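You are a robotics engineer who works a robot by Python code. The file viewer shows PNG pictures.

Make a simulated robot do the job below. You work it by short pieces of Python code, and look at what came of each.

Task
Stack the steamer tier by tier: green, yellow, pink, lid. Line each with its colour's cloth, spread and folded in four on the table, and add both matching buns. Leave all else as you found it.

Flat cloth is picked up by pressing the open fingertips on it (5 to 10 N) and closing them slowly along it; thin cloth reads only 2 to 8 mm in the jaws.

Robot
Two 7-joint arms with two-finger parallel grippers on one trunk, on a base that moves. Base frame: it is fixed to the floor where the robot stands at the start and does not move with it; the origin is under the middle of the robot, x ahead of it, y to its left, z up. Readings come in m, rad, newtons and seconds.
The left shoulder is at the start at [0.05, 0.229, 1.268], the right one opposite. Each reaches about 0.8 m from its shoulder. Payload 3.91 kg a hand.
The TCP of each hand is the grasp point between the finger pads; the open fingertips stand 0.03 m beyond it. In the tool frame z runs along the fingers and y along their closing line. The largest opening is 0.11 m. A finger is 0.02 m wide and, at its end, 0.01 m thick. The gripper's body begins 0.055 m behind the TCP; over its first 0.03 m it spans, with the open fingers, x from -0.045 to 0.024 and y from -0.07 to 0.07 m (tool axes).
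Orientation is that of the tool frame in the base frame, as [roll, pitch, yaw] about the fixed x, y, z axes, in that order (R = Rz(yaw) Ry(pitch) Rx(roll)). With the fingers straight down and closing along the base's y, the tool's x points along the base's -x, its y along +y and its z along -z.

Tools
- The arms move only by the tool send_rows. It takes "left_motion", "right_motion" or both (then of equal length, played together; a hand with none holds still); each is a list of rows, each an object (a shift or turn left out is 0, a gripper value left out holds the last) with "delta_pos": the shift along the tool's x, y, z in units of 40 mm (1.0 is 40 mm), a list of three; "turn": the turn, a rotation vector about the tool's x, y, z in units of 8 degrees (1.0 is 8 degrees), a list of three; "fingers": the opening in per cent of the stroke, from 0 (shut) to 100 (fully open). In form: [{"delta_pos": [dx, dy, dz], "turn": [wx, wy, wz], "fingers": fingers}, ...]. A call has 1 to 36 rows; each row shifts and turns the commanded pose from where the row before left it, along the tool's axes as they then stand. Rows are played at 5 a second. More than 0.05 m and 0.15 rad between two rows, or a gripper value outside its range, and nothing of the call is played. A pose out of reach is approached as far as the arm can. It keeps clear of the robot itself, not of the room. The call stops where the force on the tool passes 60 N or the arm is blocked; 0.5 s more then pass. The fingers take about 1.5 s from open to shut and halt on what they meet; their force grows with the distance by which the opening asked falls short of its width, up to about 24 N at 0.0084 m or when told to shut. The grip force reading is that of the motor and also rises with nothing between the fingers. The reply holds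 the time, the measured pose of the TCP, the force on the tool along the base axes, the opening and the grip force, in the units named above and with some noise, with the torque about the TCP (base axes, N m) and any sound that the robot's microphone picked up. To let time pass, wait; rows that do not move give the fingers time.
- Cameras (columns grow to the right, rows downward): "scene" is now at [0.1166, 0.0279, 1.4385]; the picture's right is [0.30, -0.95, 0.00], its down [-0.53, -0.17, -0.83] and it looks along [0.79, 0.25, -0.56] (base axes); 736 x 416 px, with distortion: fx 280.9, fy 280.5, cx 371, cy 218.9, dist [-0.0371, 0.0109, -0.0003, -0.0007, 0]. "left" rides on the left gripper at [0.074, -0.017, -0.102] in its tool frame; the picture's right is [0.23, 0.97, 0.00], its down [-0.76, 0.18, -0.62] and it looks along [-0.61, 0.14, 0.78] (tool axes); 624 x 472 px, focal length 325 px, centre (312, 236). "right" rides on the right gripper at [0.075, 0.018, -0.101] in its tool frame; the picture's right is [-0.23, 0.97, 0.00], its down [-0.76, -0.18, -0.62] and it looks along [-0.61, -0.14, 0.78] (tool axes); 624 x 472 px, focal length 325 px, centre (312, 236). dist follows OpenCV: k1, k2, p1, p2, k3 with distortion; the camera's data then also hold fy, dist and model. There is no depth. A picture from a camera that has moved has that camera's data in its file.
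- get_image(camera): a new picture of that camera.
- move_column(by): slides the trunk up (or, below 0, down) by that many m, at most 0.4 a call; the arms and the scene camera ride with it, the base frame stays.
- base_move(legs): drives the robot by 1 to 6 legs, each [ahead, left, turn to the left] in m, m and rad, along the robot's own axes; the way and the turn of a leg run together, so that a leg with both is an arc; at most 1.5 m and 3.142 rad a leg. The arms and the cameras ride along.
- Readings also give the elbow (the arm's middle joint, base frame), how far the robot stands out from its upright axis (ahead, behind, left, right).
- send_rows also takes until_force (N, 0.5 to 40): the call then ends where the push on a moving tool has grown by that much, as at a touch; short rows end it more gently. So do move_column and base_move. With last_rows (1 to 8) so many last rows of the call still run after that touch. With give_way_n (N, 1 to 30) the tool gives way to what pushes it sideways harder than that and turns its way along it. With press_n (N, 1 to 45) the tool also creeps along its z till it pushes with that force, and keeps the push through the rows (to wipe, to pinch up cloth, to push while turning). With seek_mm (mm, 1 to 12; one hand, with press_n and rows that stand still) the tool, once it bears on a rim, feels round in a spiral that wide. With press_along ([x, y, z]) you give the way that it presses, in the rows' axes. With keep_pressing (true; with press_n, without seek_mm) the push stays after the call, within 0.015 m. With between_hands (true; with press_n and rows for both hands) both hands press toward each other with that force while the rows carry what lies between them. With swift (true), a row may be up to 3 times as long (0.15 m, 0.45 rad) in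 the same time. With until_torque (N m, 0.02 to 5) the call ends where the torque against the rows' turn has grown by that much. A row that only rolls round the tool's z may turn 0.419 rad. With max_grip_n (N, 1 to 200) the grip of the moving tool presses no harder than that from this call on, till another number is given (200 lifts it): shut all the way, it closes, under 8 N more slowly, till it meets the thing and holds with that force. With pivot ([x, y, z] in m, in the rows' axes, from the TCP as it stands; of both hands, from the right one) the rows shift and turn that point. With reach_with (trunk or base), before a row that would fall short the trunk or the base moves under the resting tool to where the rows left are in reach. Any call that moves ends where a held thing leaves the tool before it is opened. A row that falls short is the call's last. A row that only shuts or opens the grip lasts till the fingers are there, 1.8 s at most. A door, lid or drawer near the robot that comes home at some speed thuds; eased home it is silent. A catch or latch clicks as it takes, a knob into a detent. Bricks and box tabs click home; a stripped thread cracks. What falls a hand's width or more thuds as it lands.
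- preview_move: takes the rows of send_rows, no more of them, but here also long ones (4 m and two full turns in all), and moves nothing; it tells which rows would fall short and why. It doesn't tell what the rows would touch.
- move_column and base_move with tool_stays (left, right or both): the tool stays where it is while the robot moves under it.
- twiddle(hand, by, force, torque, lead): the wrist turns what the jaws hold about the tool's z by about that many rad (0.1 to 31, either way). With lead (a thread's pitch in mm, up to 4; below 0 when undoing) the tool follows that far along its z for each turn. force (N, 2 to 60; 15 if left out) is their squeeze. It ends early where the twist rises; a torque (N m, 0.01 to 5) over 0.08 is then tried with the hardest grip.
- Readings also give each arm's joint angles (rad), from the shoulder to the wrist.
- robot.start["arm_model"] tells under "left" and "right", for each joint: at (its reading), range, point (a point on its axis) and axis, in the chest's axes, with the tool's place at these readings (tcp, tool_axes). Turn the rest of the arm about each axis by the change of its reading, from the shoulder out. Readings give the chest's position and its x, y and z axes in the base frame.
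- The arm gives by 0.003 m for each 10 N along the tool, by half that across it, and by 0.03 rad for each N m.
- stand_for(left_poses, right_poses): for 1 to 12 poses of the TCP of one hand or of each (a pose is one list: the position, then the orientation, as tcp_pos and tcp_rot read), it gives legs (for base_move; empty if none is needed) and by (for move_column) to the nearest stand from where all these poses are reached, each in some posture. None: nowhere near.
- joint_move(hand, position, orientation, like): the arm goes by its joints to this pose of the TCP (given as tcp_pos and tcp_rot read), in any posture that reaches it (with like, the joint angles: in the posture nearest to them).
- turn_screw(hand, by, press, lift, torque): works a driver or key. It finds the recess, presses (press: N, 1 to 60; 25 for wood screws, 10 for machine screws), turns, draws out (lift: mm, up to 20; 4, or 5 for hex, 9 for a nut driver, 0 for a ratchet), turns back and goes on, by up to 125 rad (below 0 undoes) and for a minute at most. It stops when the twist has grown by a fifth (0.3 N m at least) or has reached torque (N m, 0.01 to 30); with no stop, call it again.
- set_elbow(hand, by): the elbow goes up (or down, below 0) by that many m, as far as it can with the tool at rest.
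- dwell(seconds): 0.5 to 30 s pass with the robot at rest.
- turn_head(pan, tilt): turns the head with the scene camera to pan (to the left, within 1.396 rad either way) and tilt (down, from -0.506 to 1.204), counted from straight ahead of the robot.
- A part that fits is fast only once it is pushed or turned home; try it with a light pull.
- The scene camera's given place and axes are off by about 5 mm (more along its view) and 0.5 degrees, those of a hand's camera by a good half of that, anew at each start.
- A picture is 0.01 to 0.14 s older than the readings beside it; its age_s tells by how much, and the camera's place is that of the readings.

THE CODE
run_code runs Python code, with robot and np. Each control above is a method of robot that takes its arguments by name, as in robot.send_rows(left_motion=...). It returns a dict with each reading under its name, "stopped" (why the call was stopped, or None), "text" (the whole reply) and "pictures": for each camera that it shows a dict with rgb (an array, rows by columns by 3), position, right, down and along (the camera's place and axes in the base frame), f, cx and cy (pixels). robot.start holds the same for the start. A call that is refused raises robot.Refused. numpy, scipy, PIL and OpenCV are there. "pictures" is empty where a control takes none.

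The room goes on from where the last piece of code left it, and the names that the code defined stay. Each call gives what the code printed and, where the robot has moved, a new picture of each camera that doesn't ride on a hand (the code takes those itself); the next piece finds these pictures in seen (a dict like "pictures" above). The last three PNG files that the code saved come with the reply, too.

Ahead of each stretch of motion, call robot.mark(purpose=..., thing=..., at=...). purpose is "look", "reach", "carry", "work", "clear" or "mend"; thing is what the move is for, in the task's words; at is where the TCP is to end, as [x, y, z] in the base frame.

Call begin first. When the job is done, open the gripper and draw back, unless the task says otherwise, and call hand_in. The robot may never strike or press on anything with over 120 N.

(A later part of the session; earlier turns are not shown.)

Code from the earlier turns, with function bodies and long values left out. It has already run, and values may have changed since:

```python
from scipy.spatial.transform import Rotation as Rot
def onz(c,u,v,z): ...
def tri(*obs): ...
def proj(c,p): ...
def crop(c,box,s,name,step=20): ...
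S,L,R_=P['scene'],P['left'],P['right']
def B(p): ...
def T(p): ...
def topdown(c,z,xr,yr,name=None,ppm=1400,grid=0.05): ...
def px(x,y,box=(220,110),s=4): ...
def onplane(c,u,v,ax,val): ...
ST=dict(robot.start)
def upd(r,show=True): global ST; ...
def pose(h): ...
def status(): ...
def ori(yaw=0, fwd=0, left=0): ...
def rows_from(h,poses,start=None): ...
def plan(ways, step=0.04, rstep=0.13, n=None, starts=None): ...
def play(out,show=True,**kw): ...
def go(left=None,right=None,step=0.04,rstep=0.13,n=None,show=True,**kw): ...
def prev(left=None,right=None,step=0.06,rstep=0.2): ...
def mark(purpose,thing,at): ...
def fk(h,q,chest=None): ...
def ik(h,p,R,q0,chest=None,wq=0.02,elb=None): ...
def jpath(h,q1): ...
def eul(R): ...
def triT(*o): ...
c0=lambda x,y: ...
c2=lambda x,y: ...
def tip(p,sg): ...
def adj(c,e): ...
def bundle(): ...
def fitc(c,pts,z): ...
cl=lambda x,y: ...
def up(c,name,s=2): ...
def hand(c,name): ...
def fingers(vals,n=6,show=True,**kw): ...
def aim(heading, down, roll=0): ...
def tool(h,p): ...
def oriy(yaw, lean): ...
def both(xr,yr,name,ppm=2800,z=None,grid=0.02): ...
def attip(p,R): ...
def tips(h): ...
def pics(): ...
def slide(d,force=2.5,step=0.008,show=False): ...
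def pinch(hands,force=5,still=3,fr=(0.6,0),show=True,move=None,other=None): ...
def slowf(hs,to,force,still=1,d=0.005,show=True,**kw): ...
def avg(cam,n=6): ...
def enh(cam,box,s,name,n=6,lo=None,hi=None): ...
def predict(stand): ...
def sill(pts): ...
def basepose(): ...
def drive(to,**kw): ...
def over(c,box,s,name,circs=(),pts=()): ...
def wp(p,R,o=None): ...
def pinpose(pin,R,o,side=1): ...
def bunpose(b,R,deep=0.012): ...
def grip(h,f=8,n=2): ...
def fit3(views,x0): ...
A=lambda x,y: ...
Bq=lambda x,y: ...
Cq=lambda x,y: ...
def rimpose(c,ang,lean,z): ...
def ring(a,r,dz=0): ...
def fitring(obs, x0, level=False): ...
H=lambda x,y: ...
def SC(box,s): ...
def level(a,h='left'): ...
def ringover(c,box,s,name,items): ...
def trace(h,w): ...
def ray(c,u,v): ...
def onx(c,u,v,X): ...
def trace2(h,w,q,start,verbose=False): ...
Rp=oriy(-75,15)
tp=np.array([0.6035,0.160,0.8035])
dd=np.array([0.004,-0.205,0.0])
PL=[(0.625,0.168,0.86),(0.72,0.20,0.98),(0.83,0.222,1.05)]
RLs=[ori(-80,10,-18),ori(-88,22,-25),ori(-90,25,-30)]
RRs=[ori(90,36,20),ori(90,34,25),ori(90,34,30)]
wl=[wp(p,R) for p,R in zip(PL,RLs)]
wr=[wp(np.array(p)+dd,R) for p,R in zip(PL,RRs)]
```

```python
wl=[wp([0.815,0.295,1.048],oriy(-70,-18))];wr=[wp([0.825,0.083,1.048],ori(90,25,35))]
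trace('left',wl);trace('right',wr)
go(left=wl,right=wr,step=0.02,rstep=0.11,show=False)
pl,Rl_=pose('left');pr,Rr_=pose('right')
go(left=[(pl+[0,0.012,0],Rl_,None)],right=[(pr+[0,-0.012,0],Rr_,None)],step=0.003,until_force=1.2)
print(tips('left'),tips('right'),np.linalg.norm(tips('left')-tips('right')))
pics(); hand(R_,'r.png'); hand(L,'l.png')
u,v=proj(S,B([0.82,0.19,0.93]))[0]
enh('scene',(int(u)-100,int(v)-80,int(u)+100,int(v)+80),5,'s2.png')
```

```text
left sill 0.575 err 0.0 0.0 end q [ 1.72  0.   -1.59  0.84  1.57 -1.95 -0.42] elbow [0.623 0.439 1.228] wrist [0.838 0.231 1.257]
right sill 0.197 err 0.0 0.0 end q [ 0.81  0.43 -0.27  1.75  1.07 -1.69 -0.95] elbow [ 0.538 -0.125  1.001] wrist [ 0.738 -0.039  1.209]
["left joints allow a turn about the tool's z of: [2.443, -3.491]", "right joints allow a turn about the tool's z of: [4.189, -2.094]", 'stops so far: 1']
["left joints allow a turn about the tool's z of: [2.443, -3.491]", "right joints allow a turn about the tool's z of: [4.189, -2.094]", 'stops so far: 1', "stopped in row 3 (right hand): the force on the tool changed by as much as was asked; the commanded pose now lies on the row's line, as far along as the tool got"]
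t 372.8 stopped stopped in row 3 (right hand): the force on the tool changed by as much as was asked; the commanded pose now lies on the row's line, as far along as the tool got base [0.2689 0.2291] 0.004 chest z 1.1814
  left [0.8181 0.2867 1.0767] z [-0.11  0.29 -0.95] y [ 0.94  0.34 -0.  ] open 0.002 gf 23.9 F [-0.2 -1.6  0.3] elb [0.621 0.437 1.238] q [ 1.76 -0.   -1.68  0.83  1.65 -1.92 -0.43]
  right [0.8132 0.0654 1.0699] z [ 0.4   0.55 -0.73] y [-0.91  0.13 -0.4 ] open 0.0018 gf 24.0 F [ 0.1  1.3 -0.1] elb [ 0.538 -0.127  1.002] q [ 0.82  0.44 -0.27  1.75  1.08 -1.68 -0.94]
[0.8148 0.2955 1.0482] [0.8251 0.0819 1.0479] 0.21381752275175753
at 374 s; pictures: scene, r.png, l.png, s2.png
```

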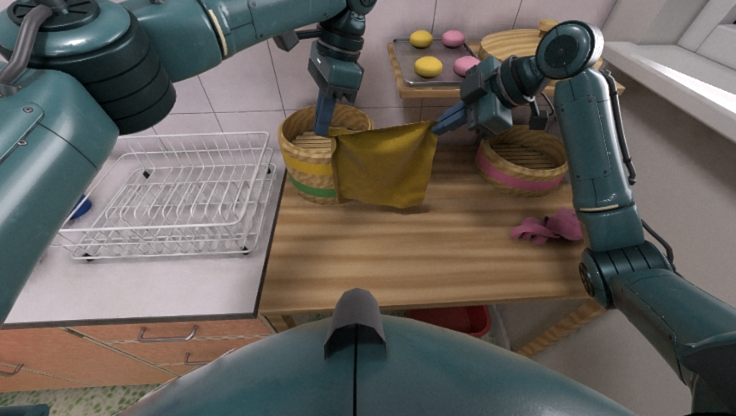

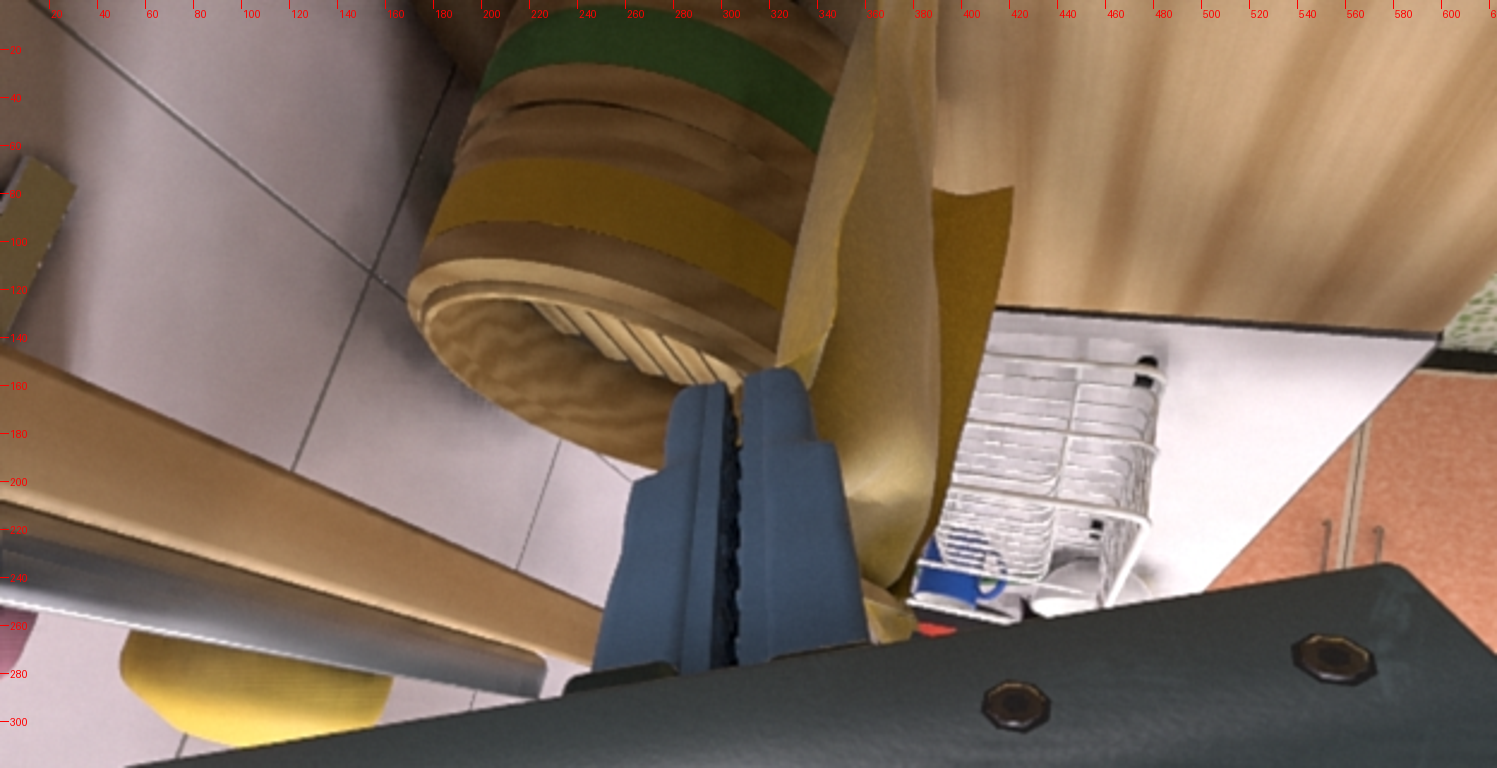

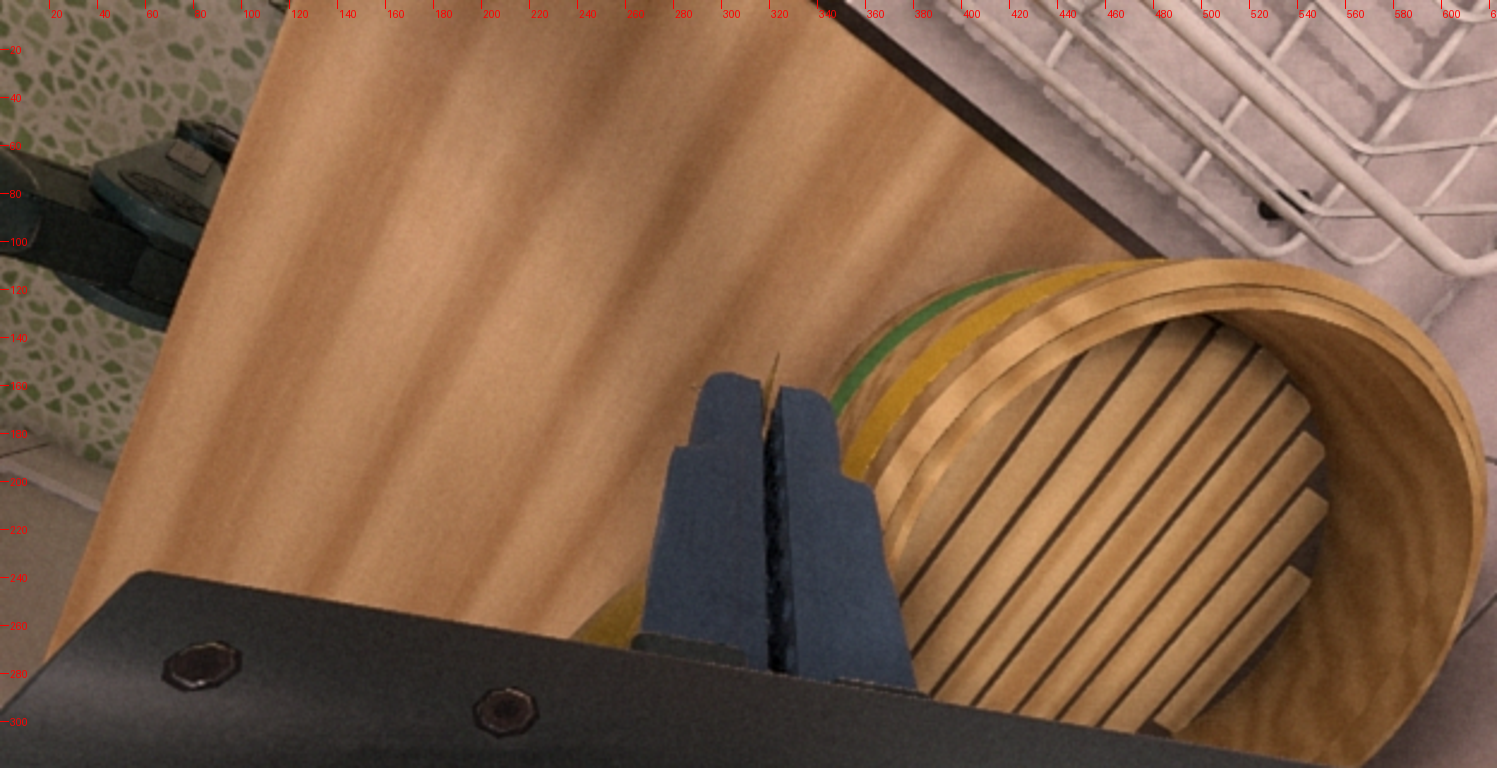

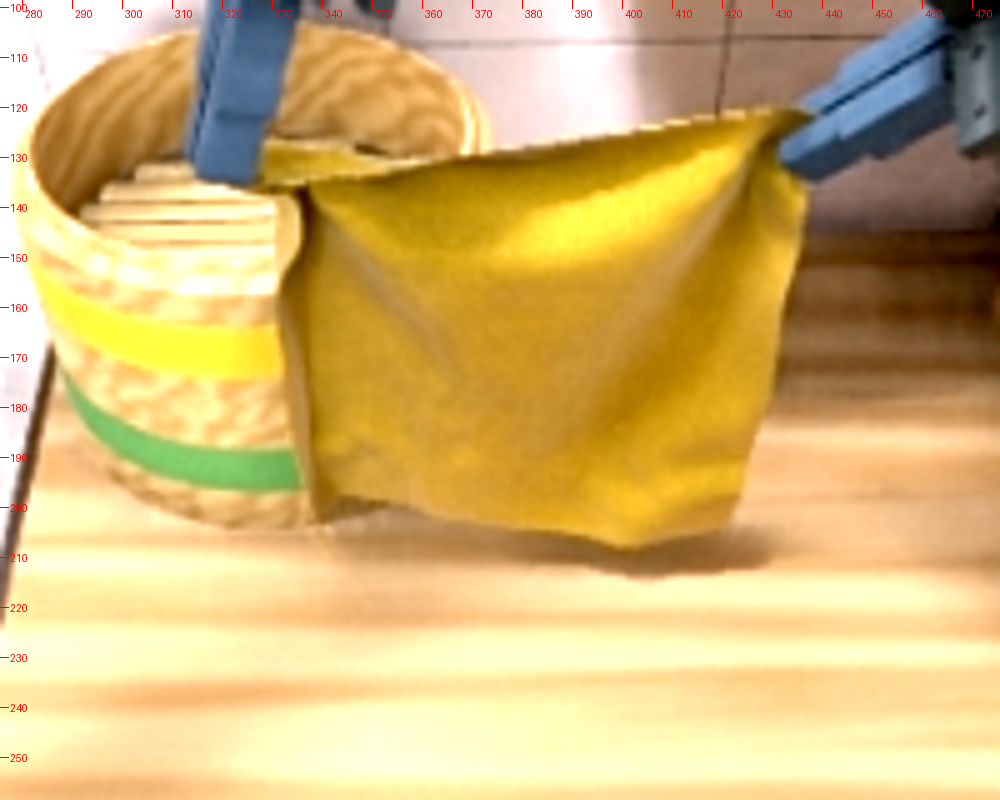

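```python
print('flap tip',triT((S,342,210),(R_,422,78)),'root',triT((S,338,203),(R_,400,81)))
for uv in((338,203),(352,199),(401,208),(422,203)): print(uv,onx(S,*uv,0.82).round(3))
dd=np.array([0.01,-0.210,0.0])
PL=[(0.838,0.298,1.02),(0.838,0.27,0.992),(0.83,0.215,0.975)]
DZ=[0.012,0.022,0.022]
wl=[wp(p,oriy(-66,-18)) for p in PL];wr=[wp(np.array(p)+dd+[0,0,z],ori(90,32,30)) for p,z in zip(PL,DZ)]
trace('left',wl);trace('right',wr);prev(left=wl,right=wr)
```

```text
flap tip (array([0.8162, 0.2688, 0.8385]), [0.0012, 0.0012]) root (array([0.8418, 0.2789, 0.8352]), [0.0019, 0.0019])
(338, 203) [0.82  0.277 0.86 ]
(352, 199) [0.82  0.244 0.872]
(401, 208) [0.82  0.129 0.835]
(422, 203) [0.82 0.08 0.85]
left sill 0.491 err 0.0061 0.028 end q [ 1.58 -0.38 -1.59  0.27  1.43 -1.82 -0.53] elbow [0.597 0.324 1.184] wrist [0.848 0.159 1.185]
right sill 0.186 err 0.0 0.0 end q [ 0.64  0.57 -0.19  1.74  1.04 -1.51 -1.15] elbow [ 0.492 -0.166  0.983] wrist [ 0.729 -0.099  1.156]
left hand would fall short: row 4 (row 4: joint 2 at its end (1 is at the shoulder); short by 0.026 m and 0.0 rad; no clear posture reaches the last pose from here; it does with the base 0.1 m ahead and 0.0 to the left; it does with the tool turned by [0.297, -0.401, -0.157] rad about the base axes; with reach_with the robot looks for a place from which the rows are in reach)
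at 374 s; pictures: scene
```

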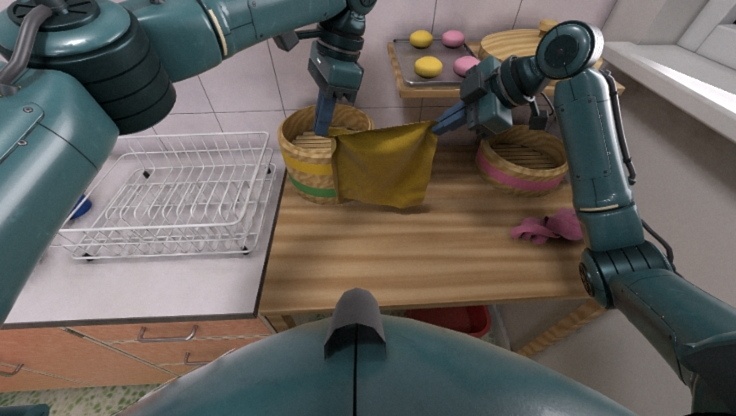

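```python
PL=[(0.825,0.302,1.012),(0.827,0.275,0.992),(0.828,0.215,0.978)]
RLs=[oriy(-68,-16),oriy(-66,-12),oriy(-62,-6)]
DZ=[0.014,0.02,0.018]
wl=[wp(p,R) for p,R in zip(PL,RLs)];wr=[wp(np.array(p)+dd+[0,0,z],ori(90,32,30)) for p,z in zip(PL,DZ)]
prev(left=wl,right=wr)
go(left=wl,right=wr,step=0.014)
pics(); hand(R_,'r.png'); hand(L,'l.png')
u,v=proj(S,B([0.82,0.13,0.89]))[0]
enh('scene',(int(u)-100,int(v)-80,int(u)+100,int(v)+80),5,'s2.png')
```

```text
every row is in reach
["left joints allow a turn about the tool's z of: [2.618, -3.142]", "right joints allow a turn about the tool's z of: [4.712, -1.92]", 'stops so far: 1']
t 376.3 stopped None base [0.2689 0.2291] 0.004 chest z 1.1816
  left [0.8292 0.2117 1.0078] z [-0.05  0.09 -0.99] y [0.88 0.47 0.  ] open 0.002 gf 24.0 F [-0.3 -0.1 -0.1] elb [0.622 0.403 1.197] q [ 1.63 -0.11 -1.64  0.72  1.64 -1.66 -0.26]
  right [ 0.8236 -0.0092  1.0171] z [ 0.5   0.48 -0.72] y [-0.85  0.13 -0.5 ] open 0.0018 gf 24.2 F [ 0.2  0.3 -0.1] elb [ 0.491 -0.169  0.985] q [ 0.64  0.59 -0.2   1.74  1.06 -1.5  -1.15]
at 376 s; pictures: scene, r.png, l.png, s2.png
```

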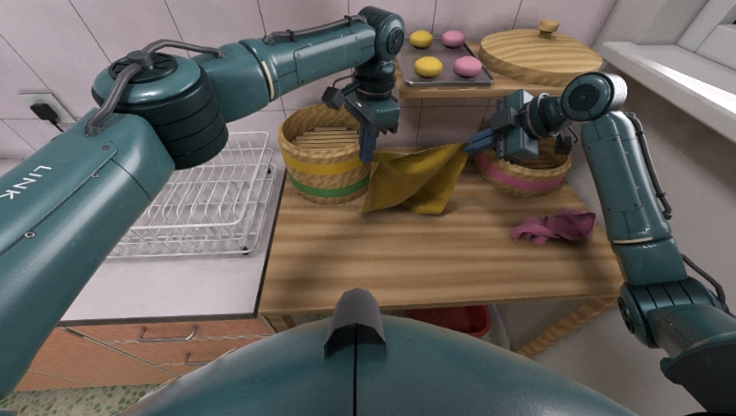

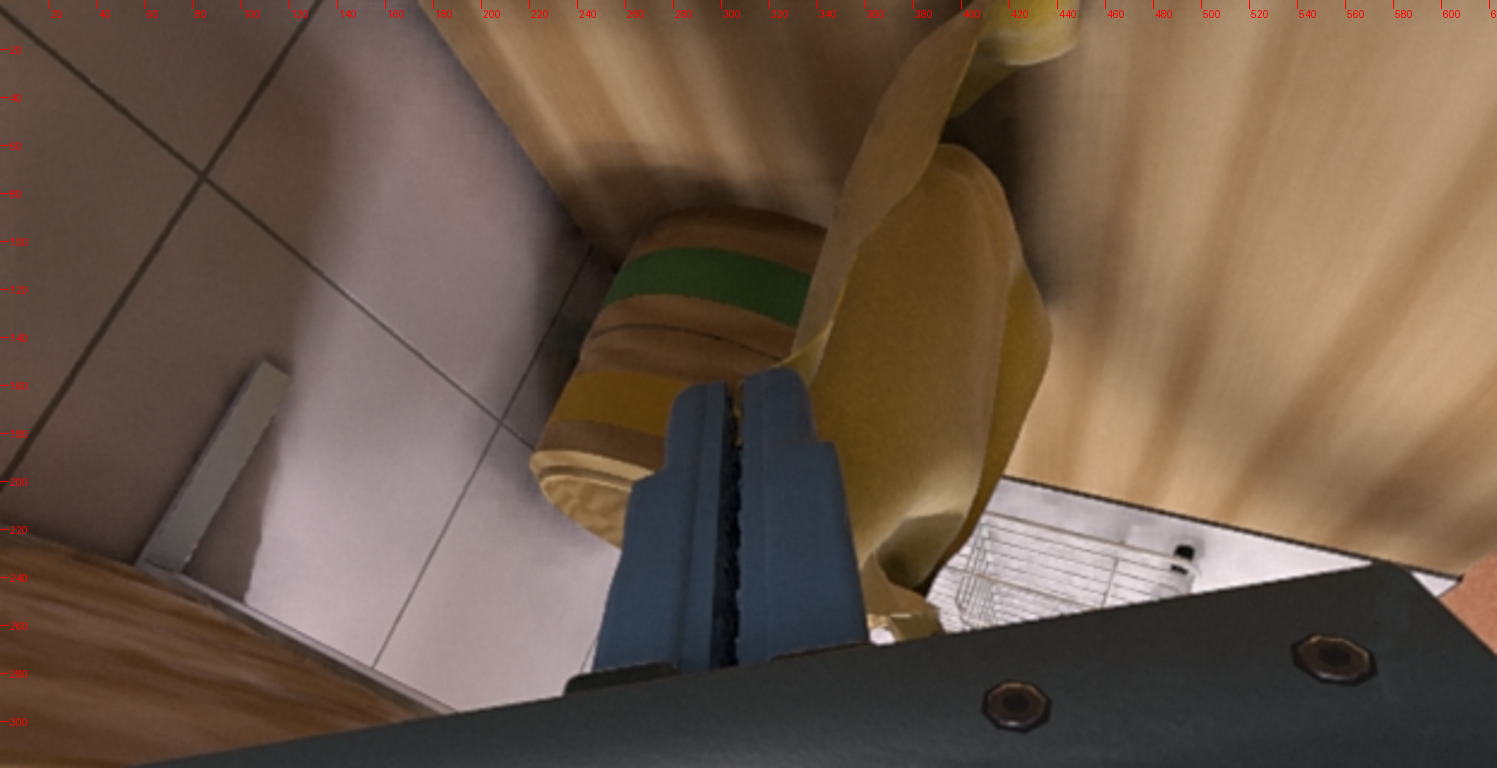

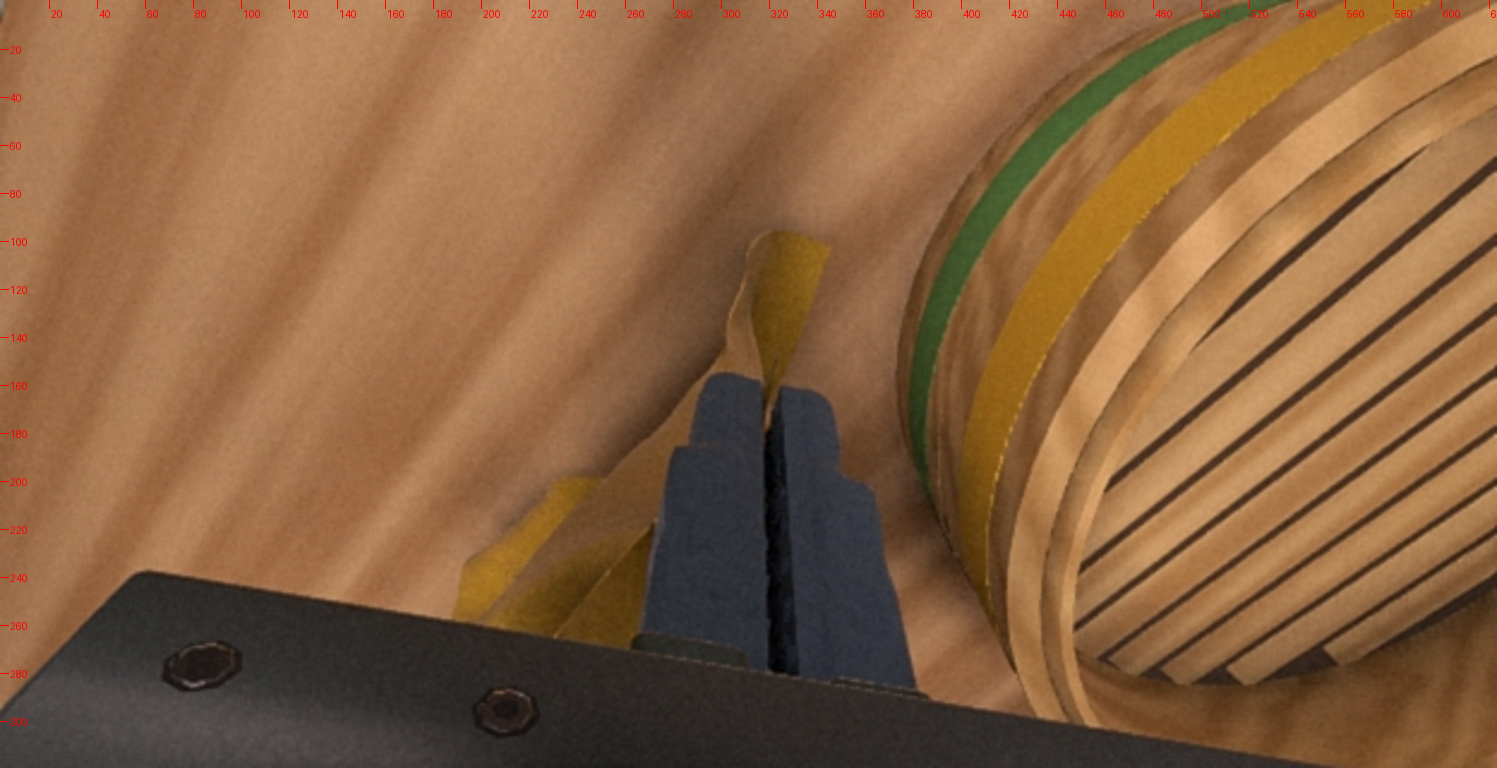

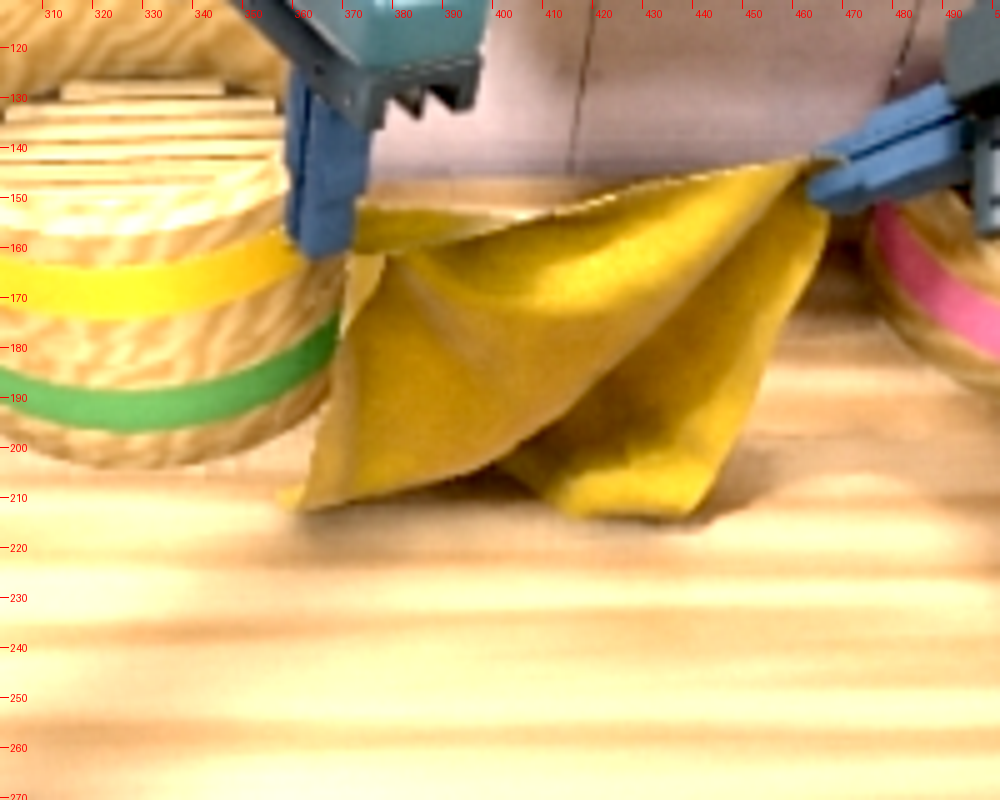

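```python
Rl2=Rot.from_euler('y',-12,degrees=True).as_matrix()@oriy(-58,-6)
wl=[wp([0.85,0.212,0.992],Rl2),wp([0.822,0.205,0.978],Rl2),wp([0.775,0.20,0.945],Rl2)]
wr=[wp([0.868,0.008,1.04],ori(90,38,28)),wp([0.84,-0.002,1.018],ori(90,38,28)),wp([0.788,-0.011,0.962],ori(90,38,26))]
prev(left=wl,right=wr);trace('right',wr)
go(left=wl,right=wr,step=0.014)
pics(); hand(R_,'r.png'); hand(L,'l.png')
u,v=proj(S,B([0.80,0.10,0.87]))[0]
enh('scene',(int(u)-100,int(v)-80,int(u)+100,int(v)+80),5,'s2.png')
```

```text
every row is in reach
right sill 0.177 err 0.0 0.0 end q [ 0.34  0.66 -0.1   2.01  0.97 -1.38 -1.12] elbow [ 0.418 -0.19   0.956] wrist [ 0.657 -0.1    1.115]
["left joints allow a turn about the tool's z of: [3.142, -2.793]", "right joints allow a turn about the tool's z of: [4.014, -2.094]", 'stops so far: 1']
t 379.6 stopped None base [0.2689 0.2291] 0.004 chest z 1.1815
  left [0.7697 0.1979 0.9748] z [ 0.15  0.09 -0.98] y [0.83 0.53 0.17] open 0.002 gf 23.8 F [0.  0.1 0.2] elb [0.626 0.457 1.196] q [ 1.62  0.06 -1.71  1.32  1.49 -1.49  0.26]
  right [ 0.77   -0.0237  0.9827] z [ 0.59  0.41 -0.69] y [-0.79  0.14 -0.6 ] open 0.0018 gf 23.8 F [0.  0.1 0.1] elb [ 0.417 -0.192  0.957] q [ 0.33  0.67 -0.09  2.01  0.98 -1.37 -1.13]
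at 380 s; pictures: scene, r.png, l.png, s2.png
```

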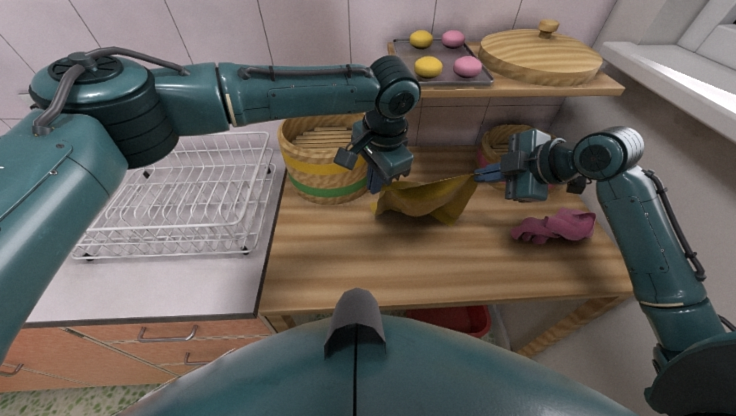

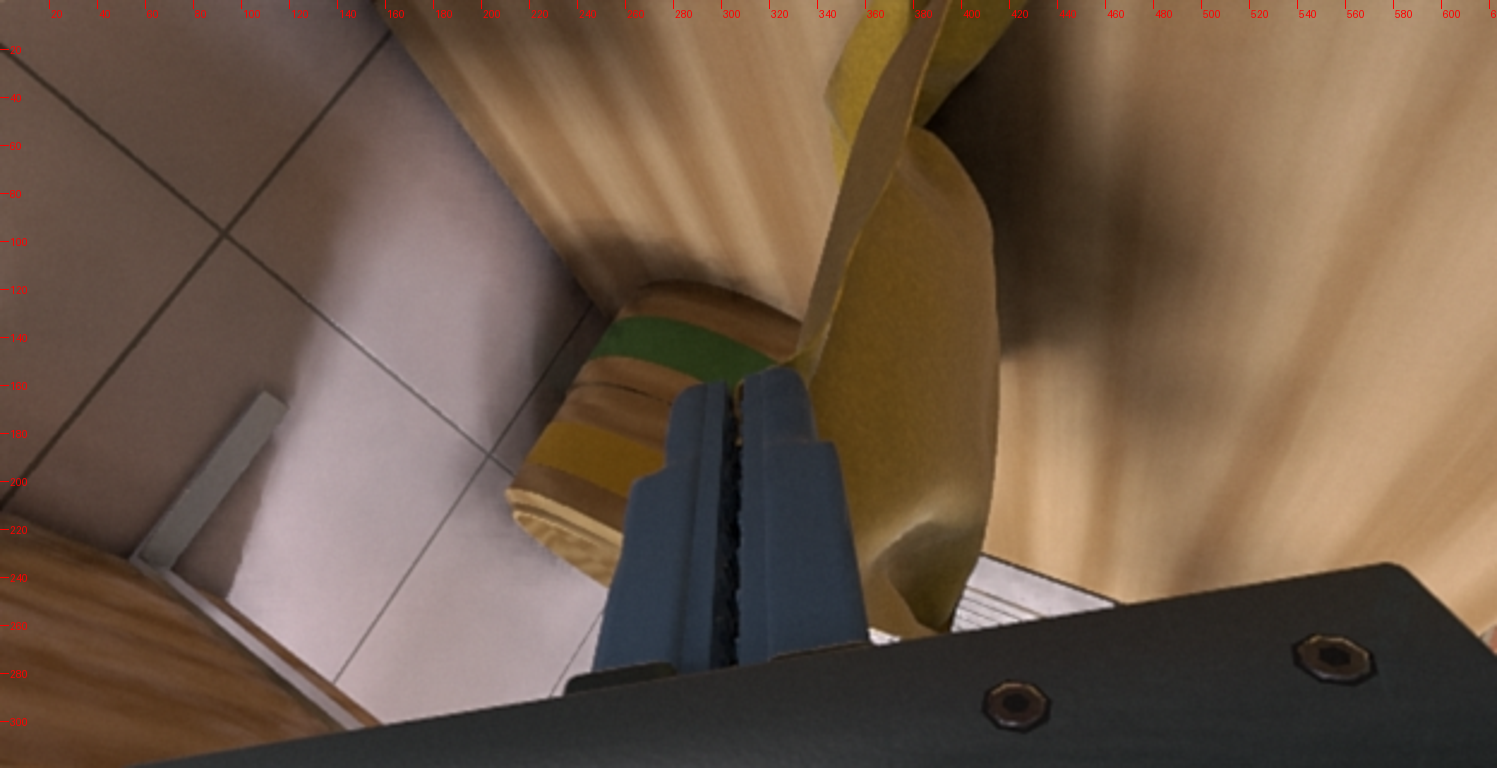

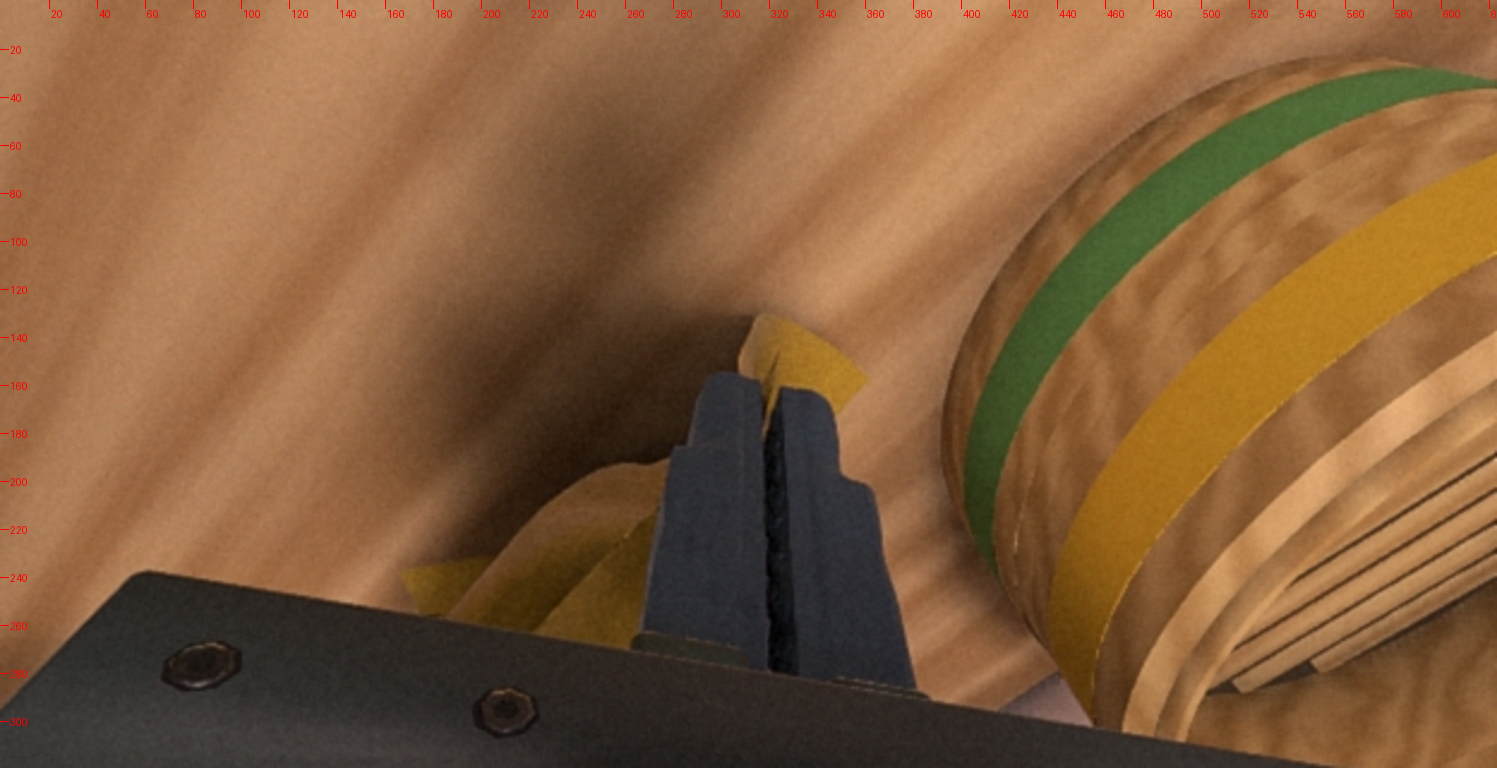

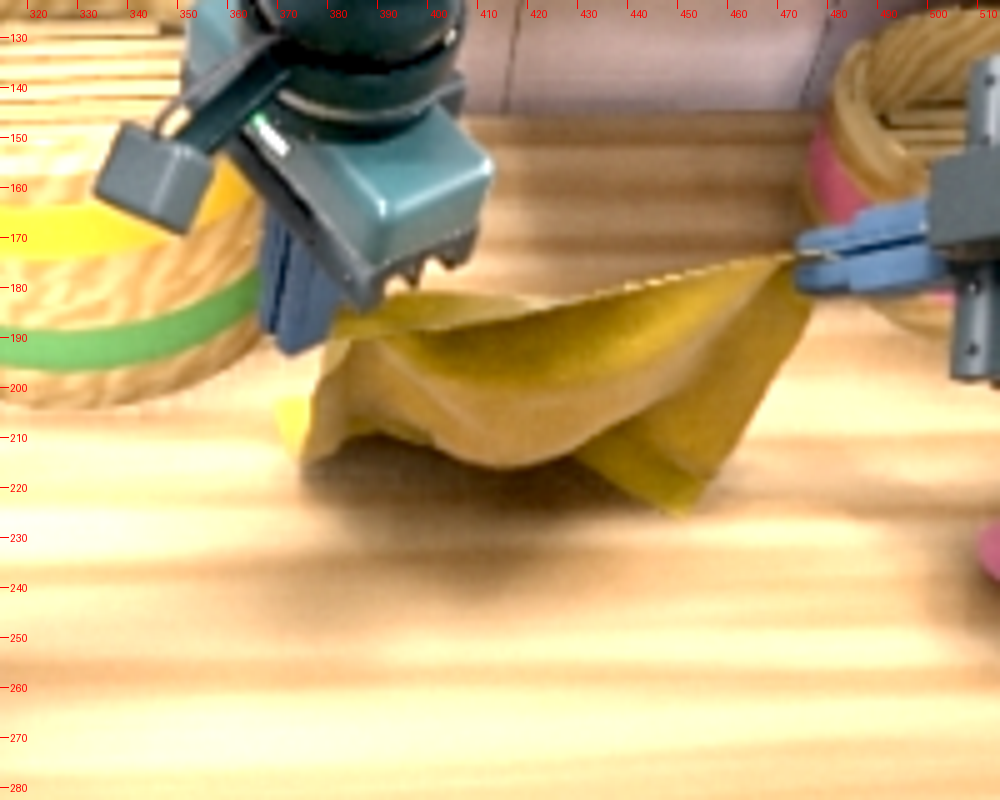

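```python
Rl3=oriy(-52,-12)
wl=[wp([0.715,0.20,0.945],Rl2),wp([0.665,0.20,0.915],Rl3)]
wr=[wp([0.715,-0.004,0.992],ori(90,38,26)),wp([0.655,-0.004,0.965],ori(90,36,24))]
prev(left=wl,right=wr);trace('right',wr)
go(left=wl,right=wr,step=0.016)
pics(); hand(R_,'r.png'); hand(L,'l.png')
u,v=proj(S,B([0.74,0.10,0.85]))[0]
enh('scene',(int(u)-100,int(v)-80,int(u)+100,int(v)+80),5,'s2.png')
```

```text
every row is in reach
right sill 0.164 err 0.0 0.0 end q [-0.09  0.72  0.19  2.48  0.99 -1.47 -0.98] elbow [ 0.317 -0.209  0.951] wrist [ 0.53  -0.088  1.125]
["left joints allow a turn about the tool's z of: [3.491, -2.443]", "right joints allow a turn about the tool's z of: [4.363, -4.712]", 'stops so far: 1']
t 382.5 stopped None base [0.2689 0.2291] 0.004 chest z 1.1822
  left [0.6689 0.1946 0.9445] z [-0.13  0.17 -0.98] y [0.79 0.62 0.  ] open 0.002 gf 23.5 F [-0.7 -1.2  0.8] elb [0.627 0.453 1.172] q [ 1.55  0.05 -1.71  1.46  1.66 -1.62  0.5 ]
  right [ 0.6381 -0.0141  0.9875] z [ 0.57  0.37 -0.73] y [-0.81  0.12 -0.57] open 0.0018 gf 24.0 F [ 0.3  0.5 -0.5] elb [ 0.319 -0.21   0.953] q [-0.09  0.73  0.17  2.48  0.98 -1.47 -0.97]
at 383 s; pictures: scene, r.png, l.png, s2.png
```

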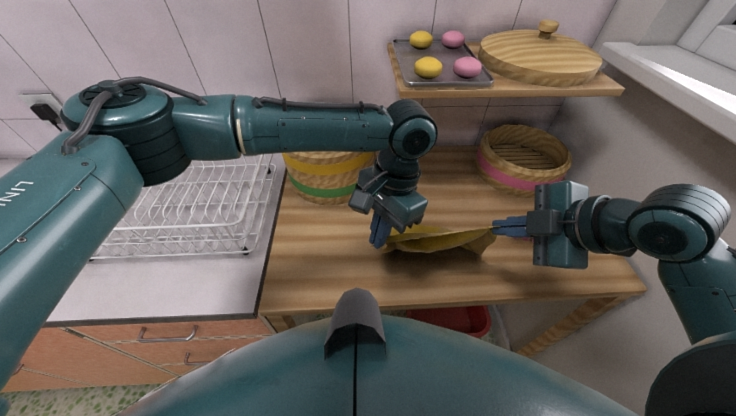

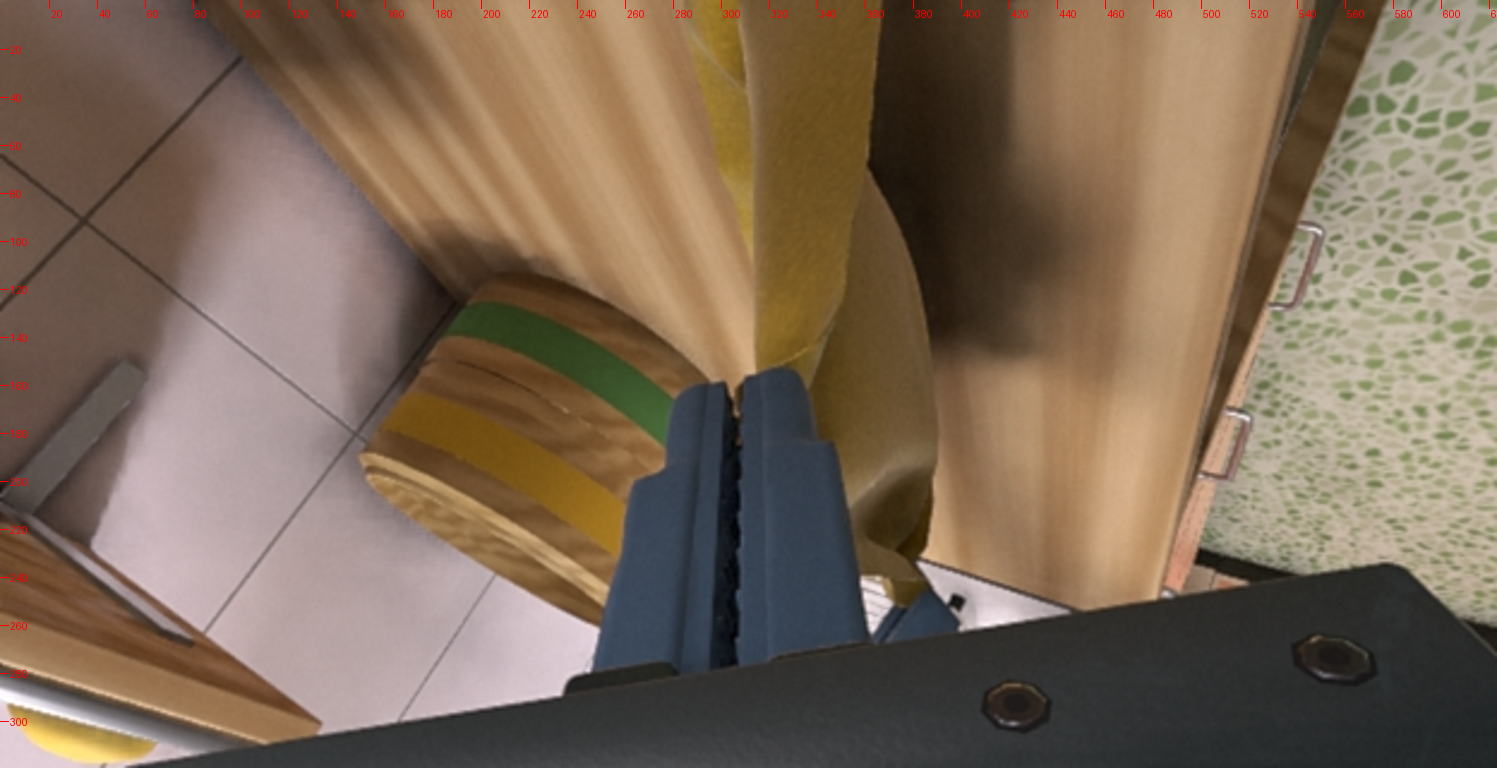

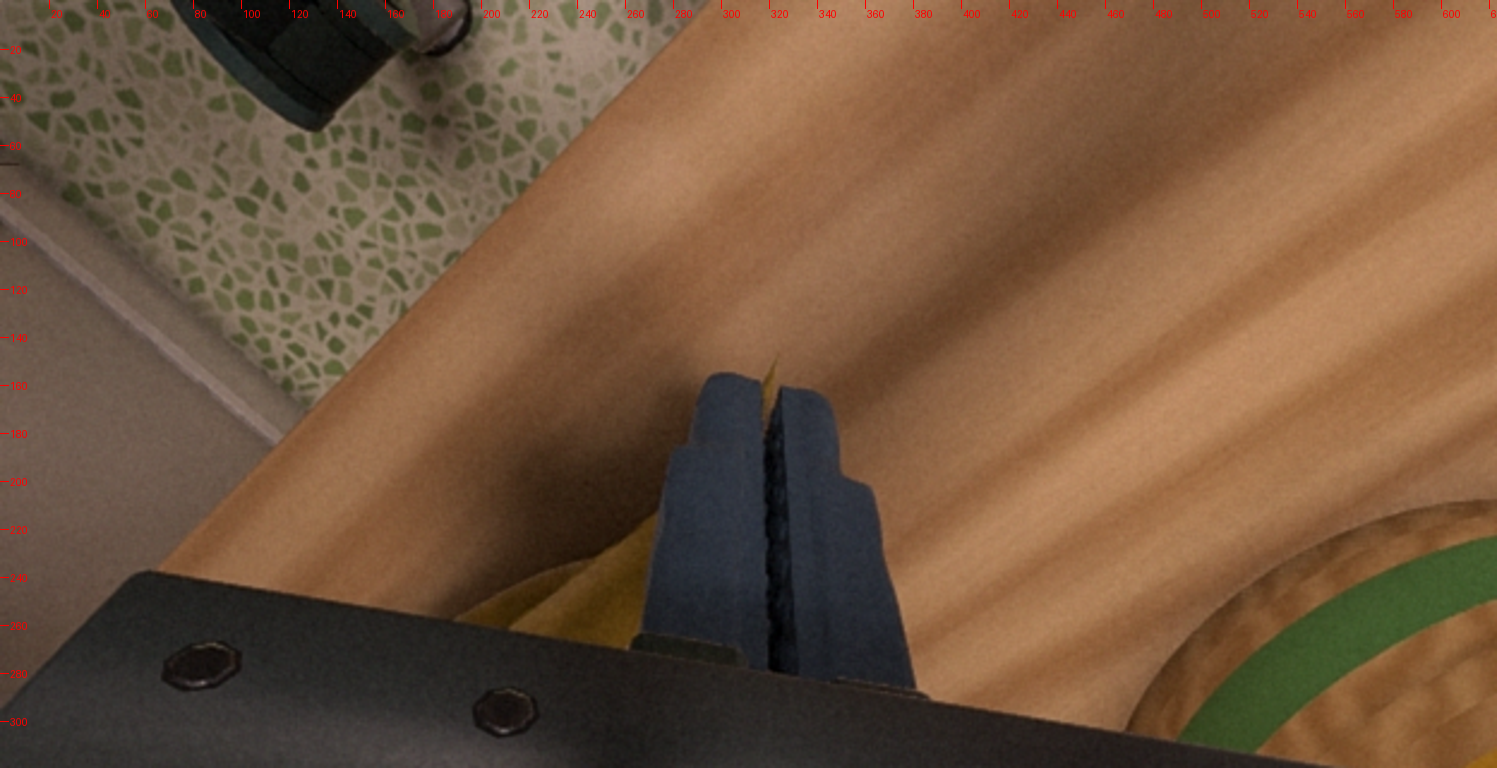

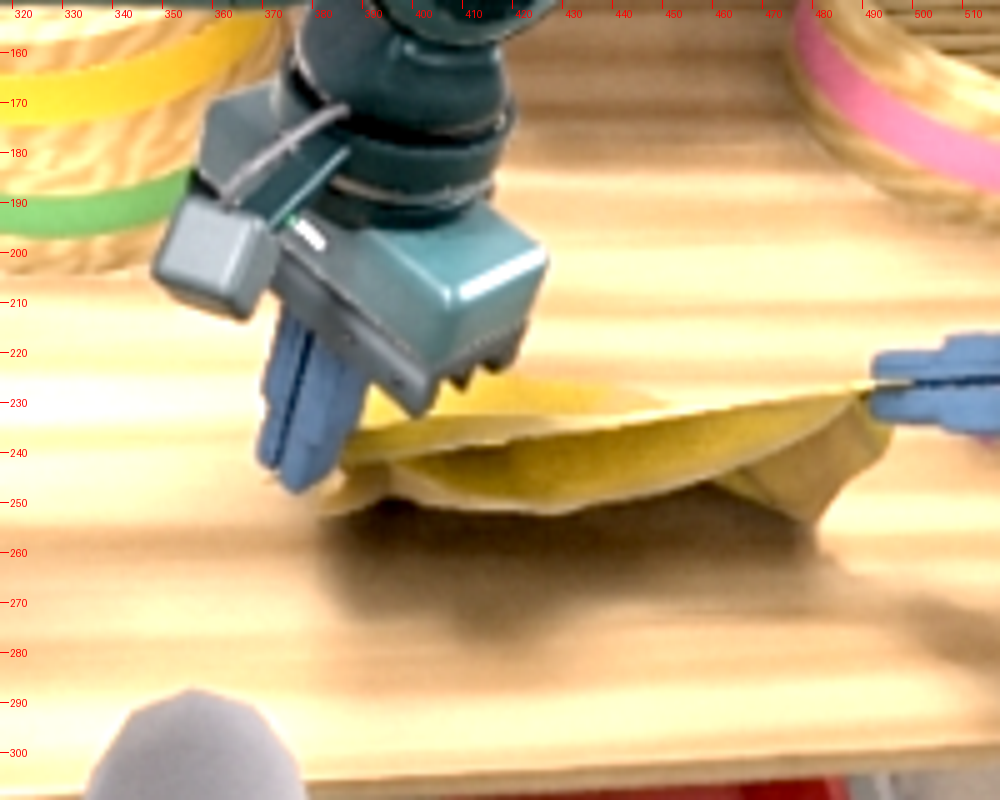

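```python
print(T(onz(S,480,255,0.8)))
PL=[(0.635,0.235,0.99),(0.625,0.25,1.052),(0.66,0.238,1.012),(0.73,0.212,0.94),(0.80,0.187,0.872),(0.845,0.175,0.826)]
RLs=[oriy(-65,-14),oriy(-75,-15),oriy(-80,-15),oriy(-90,-10),ori(-95,8,3),ori(-100,14,0)]
RRs=[ori(90,18,36),ori(90,0,45),ori(90,-5,45),ori(90,-5,42),ori(90,0,38),ori(90,8,35)]
dd=np.array([0.004,-0.209,0.0])
wl=[wp(p,R) for p,R in zip(PL,RLs)];wr=[wp(np.array(p)+dd+[0,0,z],R) for p,R,z in zip(PL,RRs,(0.02,0.005,0,0,0,0))]
trace('left',wl);trace('right',wr[:2]);trace('right',wr);prev(left=wl,right=wr)
```

```text
[ 0.7011 -0.0394  0.8   ]
left sill 0.499 err 0.0 0.0 end q [ 1.38 -0.11 -1.79  0.86  1.33 -1.17 -0.68] elbow [0.616 0.405 1.12 ] wrist [0.792 0.175 1.039]
right sill 0.142 err 0.0 0.0 end q [ 0.51  0.74 -0.    2.12  1.78 -1.85 -0.61] elbow [ 0.448 -0.211  0.993] wrist [ 0.629 -0.115  1.213]
right sill 0.141 err 0.0 0.0 end q [ 0.76  0.52 -0.39  0.99  1.25 -1.5  -1.57] elbow [ 0.52  -0.149  0.998] wrist [ 0.82  -0.16   1.004]
every row is in reach
at 383 s; pictures: scene
```

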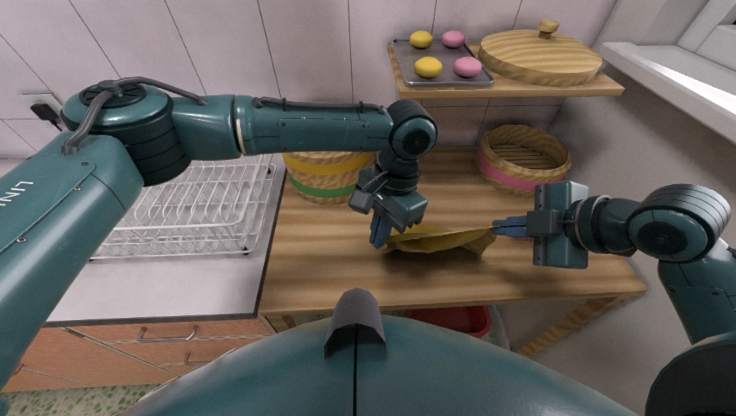

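```python
PL=[(0.64,0.208,0.99),(0.625,0.212,1.052),(0.66,0.205,1.012),(0.73,0.19,0.94),(0.80,0.18,0.872),(0.845,0.175,0.826)]
wl=[wp(p,R) for p,R in zip(PL,RLs)];wr=[wp(np.array(p)+dd+[0,0,z],R) for p,R,z in zip(PL,RRs,(0.02,0.005,0,0,0,0))]
trace('right',wr)
mark('work','yellow cloth',wl[-1][0])
go(left=wl[:2],right=wr[:2],step=0.022)
trace('right',wr[2:])
pics(); hand(R_,'r.png')
u,v=proj(S,B([0.63,0.10,0.93]))[0]
enh('scene',(int(u)-100,int(v)-80,int(u)+110,int(v)+80),5,'s2.png')
```

```text
right sill 0.117 err 0.0 0.0 end q [ 0.76  0.52 -0.39  0.99  1.25 -1.5  -1.57] elbow [ 0.52  -0.149  0.998] wrist [ 0.82  -0.16   1.004]
["left joints allow a turn about the tool's z of: [3.316, -3.316]", "right joints allow a turn about the tool's z of: [3.84, -2.269]", 'stops so far: 1']
t 384.9 stopped None base [0.2689 0.2291] 0.004 chest z 1.1812
  left [0.6269 0.2041 1.0809] z [-0.06  0.25 -0.97] y [0.96 0.26 0.  ] open 0.002 gf 24.0 F [-0.2 -1.5  0.1] elb [0.612 0.456 1.276] q [ 1.88  0.06 -1.63  1.62  1.94 -1.76  0.24]
  right [ 0.6284 -0.018   1.0786] z [ 0.    0.71 -0.71] y [-1.  0. -0.] open 0.0018 gf 24.4 F [-0.1  1.6 -0.5] elb [ 0.411 -0.258  1.034] q [ 0.44  0.98 -0.01  2.07  1.92 -1.72 -0.76]
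right sill 0.091 err 0.0 0.0 end q [ 0.79  0.57 -0.49  0.99  1.34 -1.45 -1.55] elbow [ 0.52  -0.159  1.006] wrist [ 0.82  -0.16   1.004]
at 387 s; pictures: scene, r.png, s2.png
```

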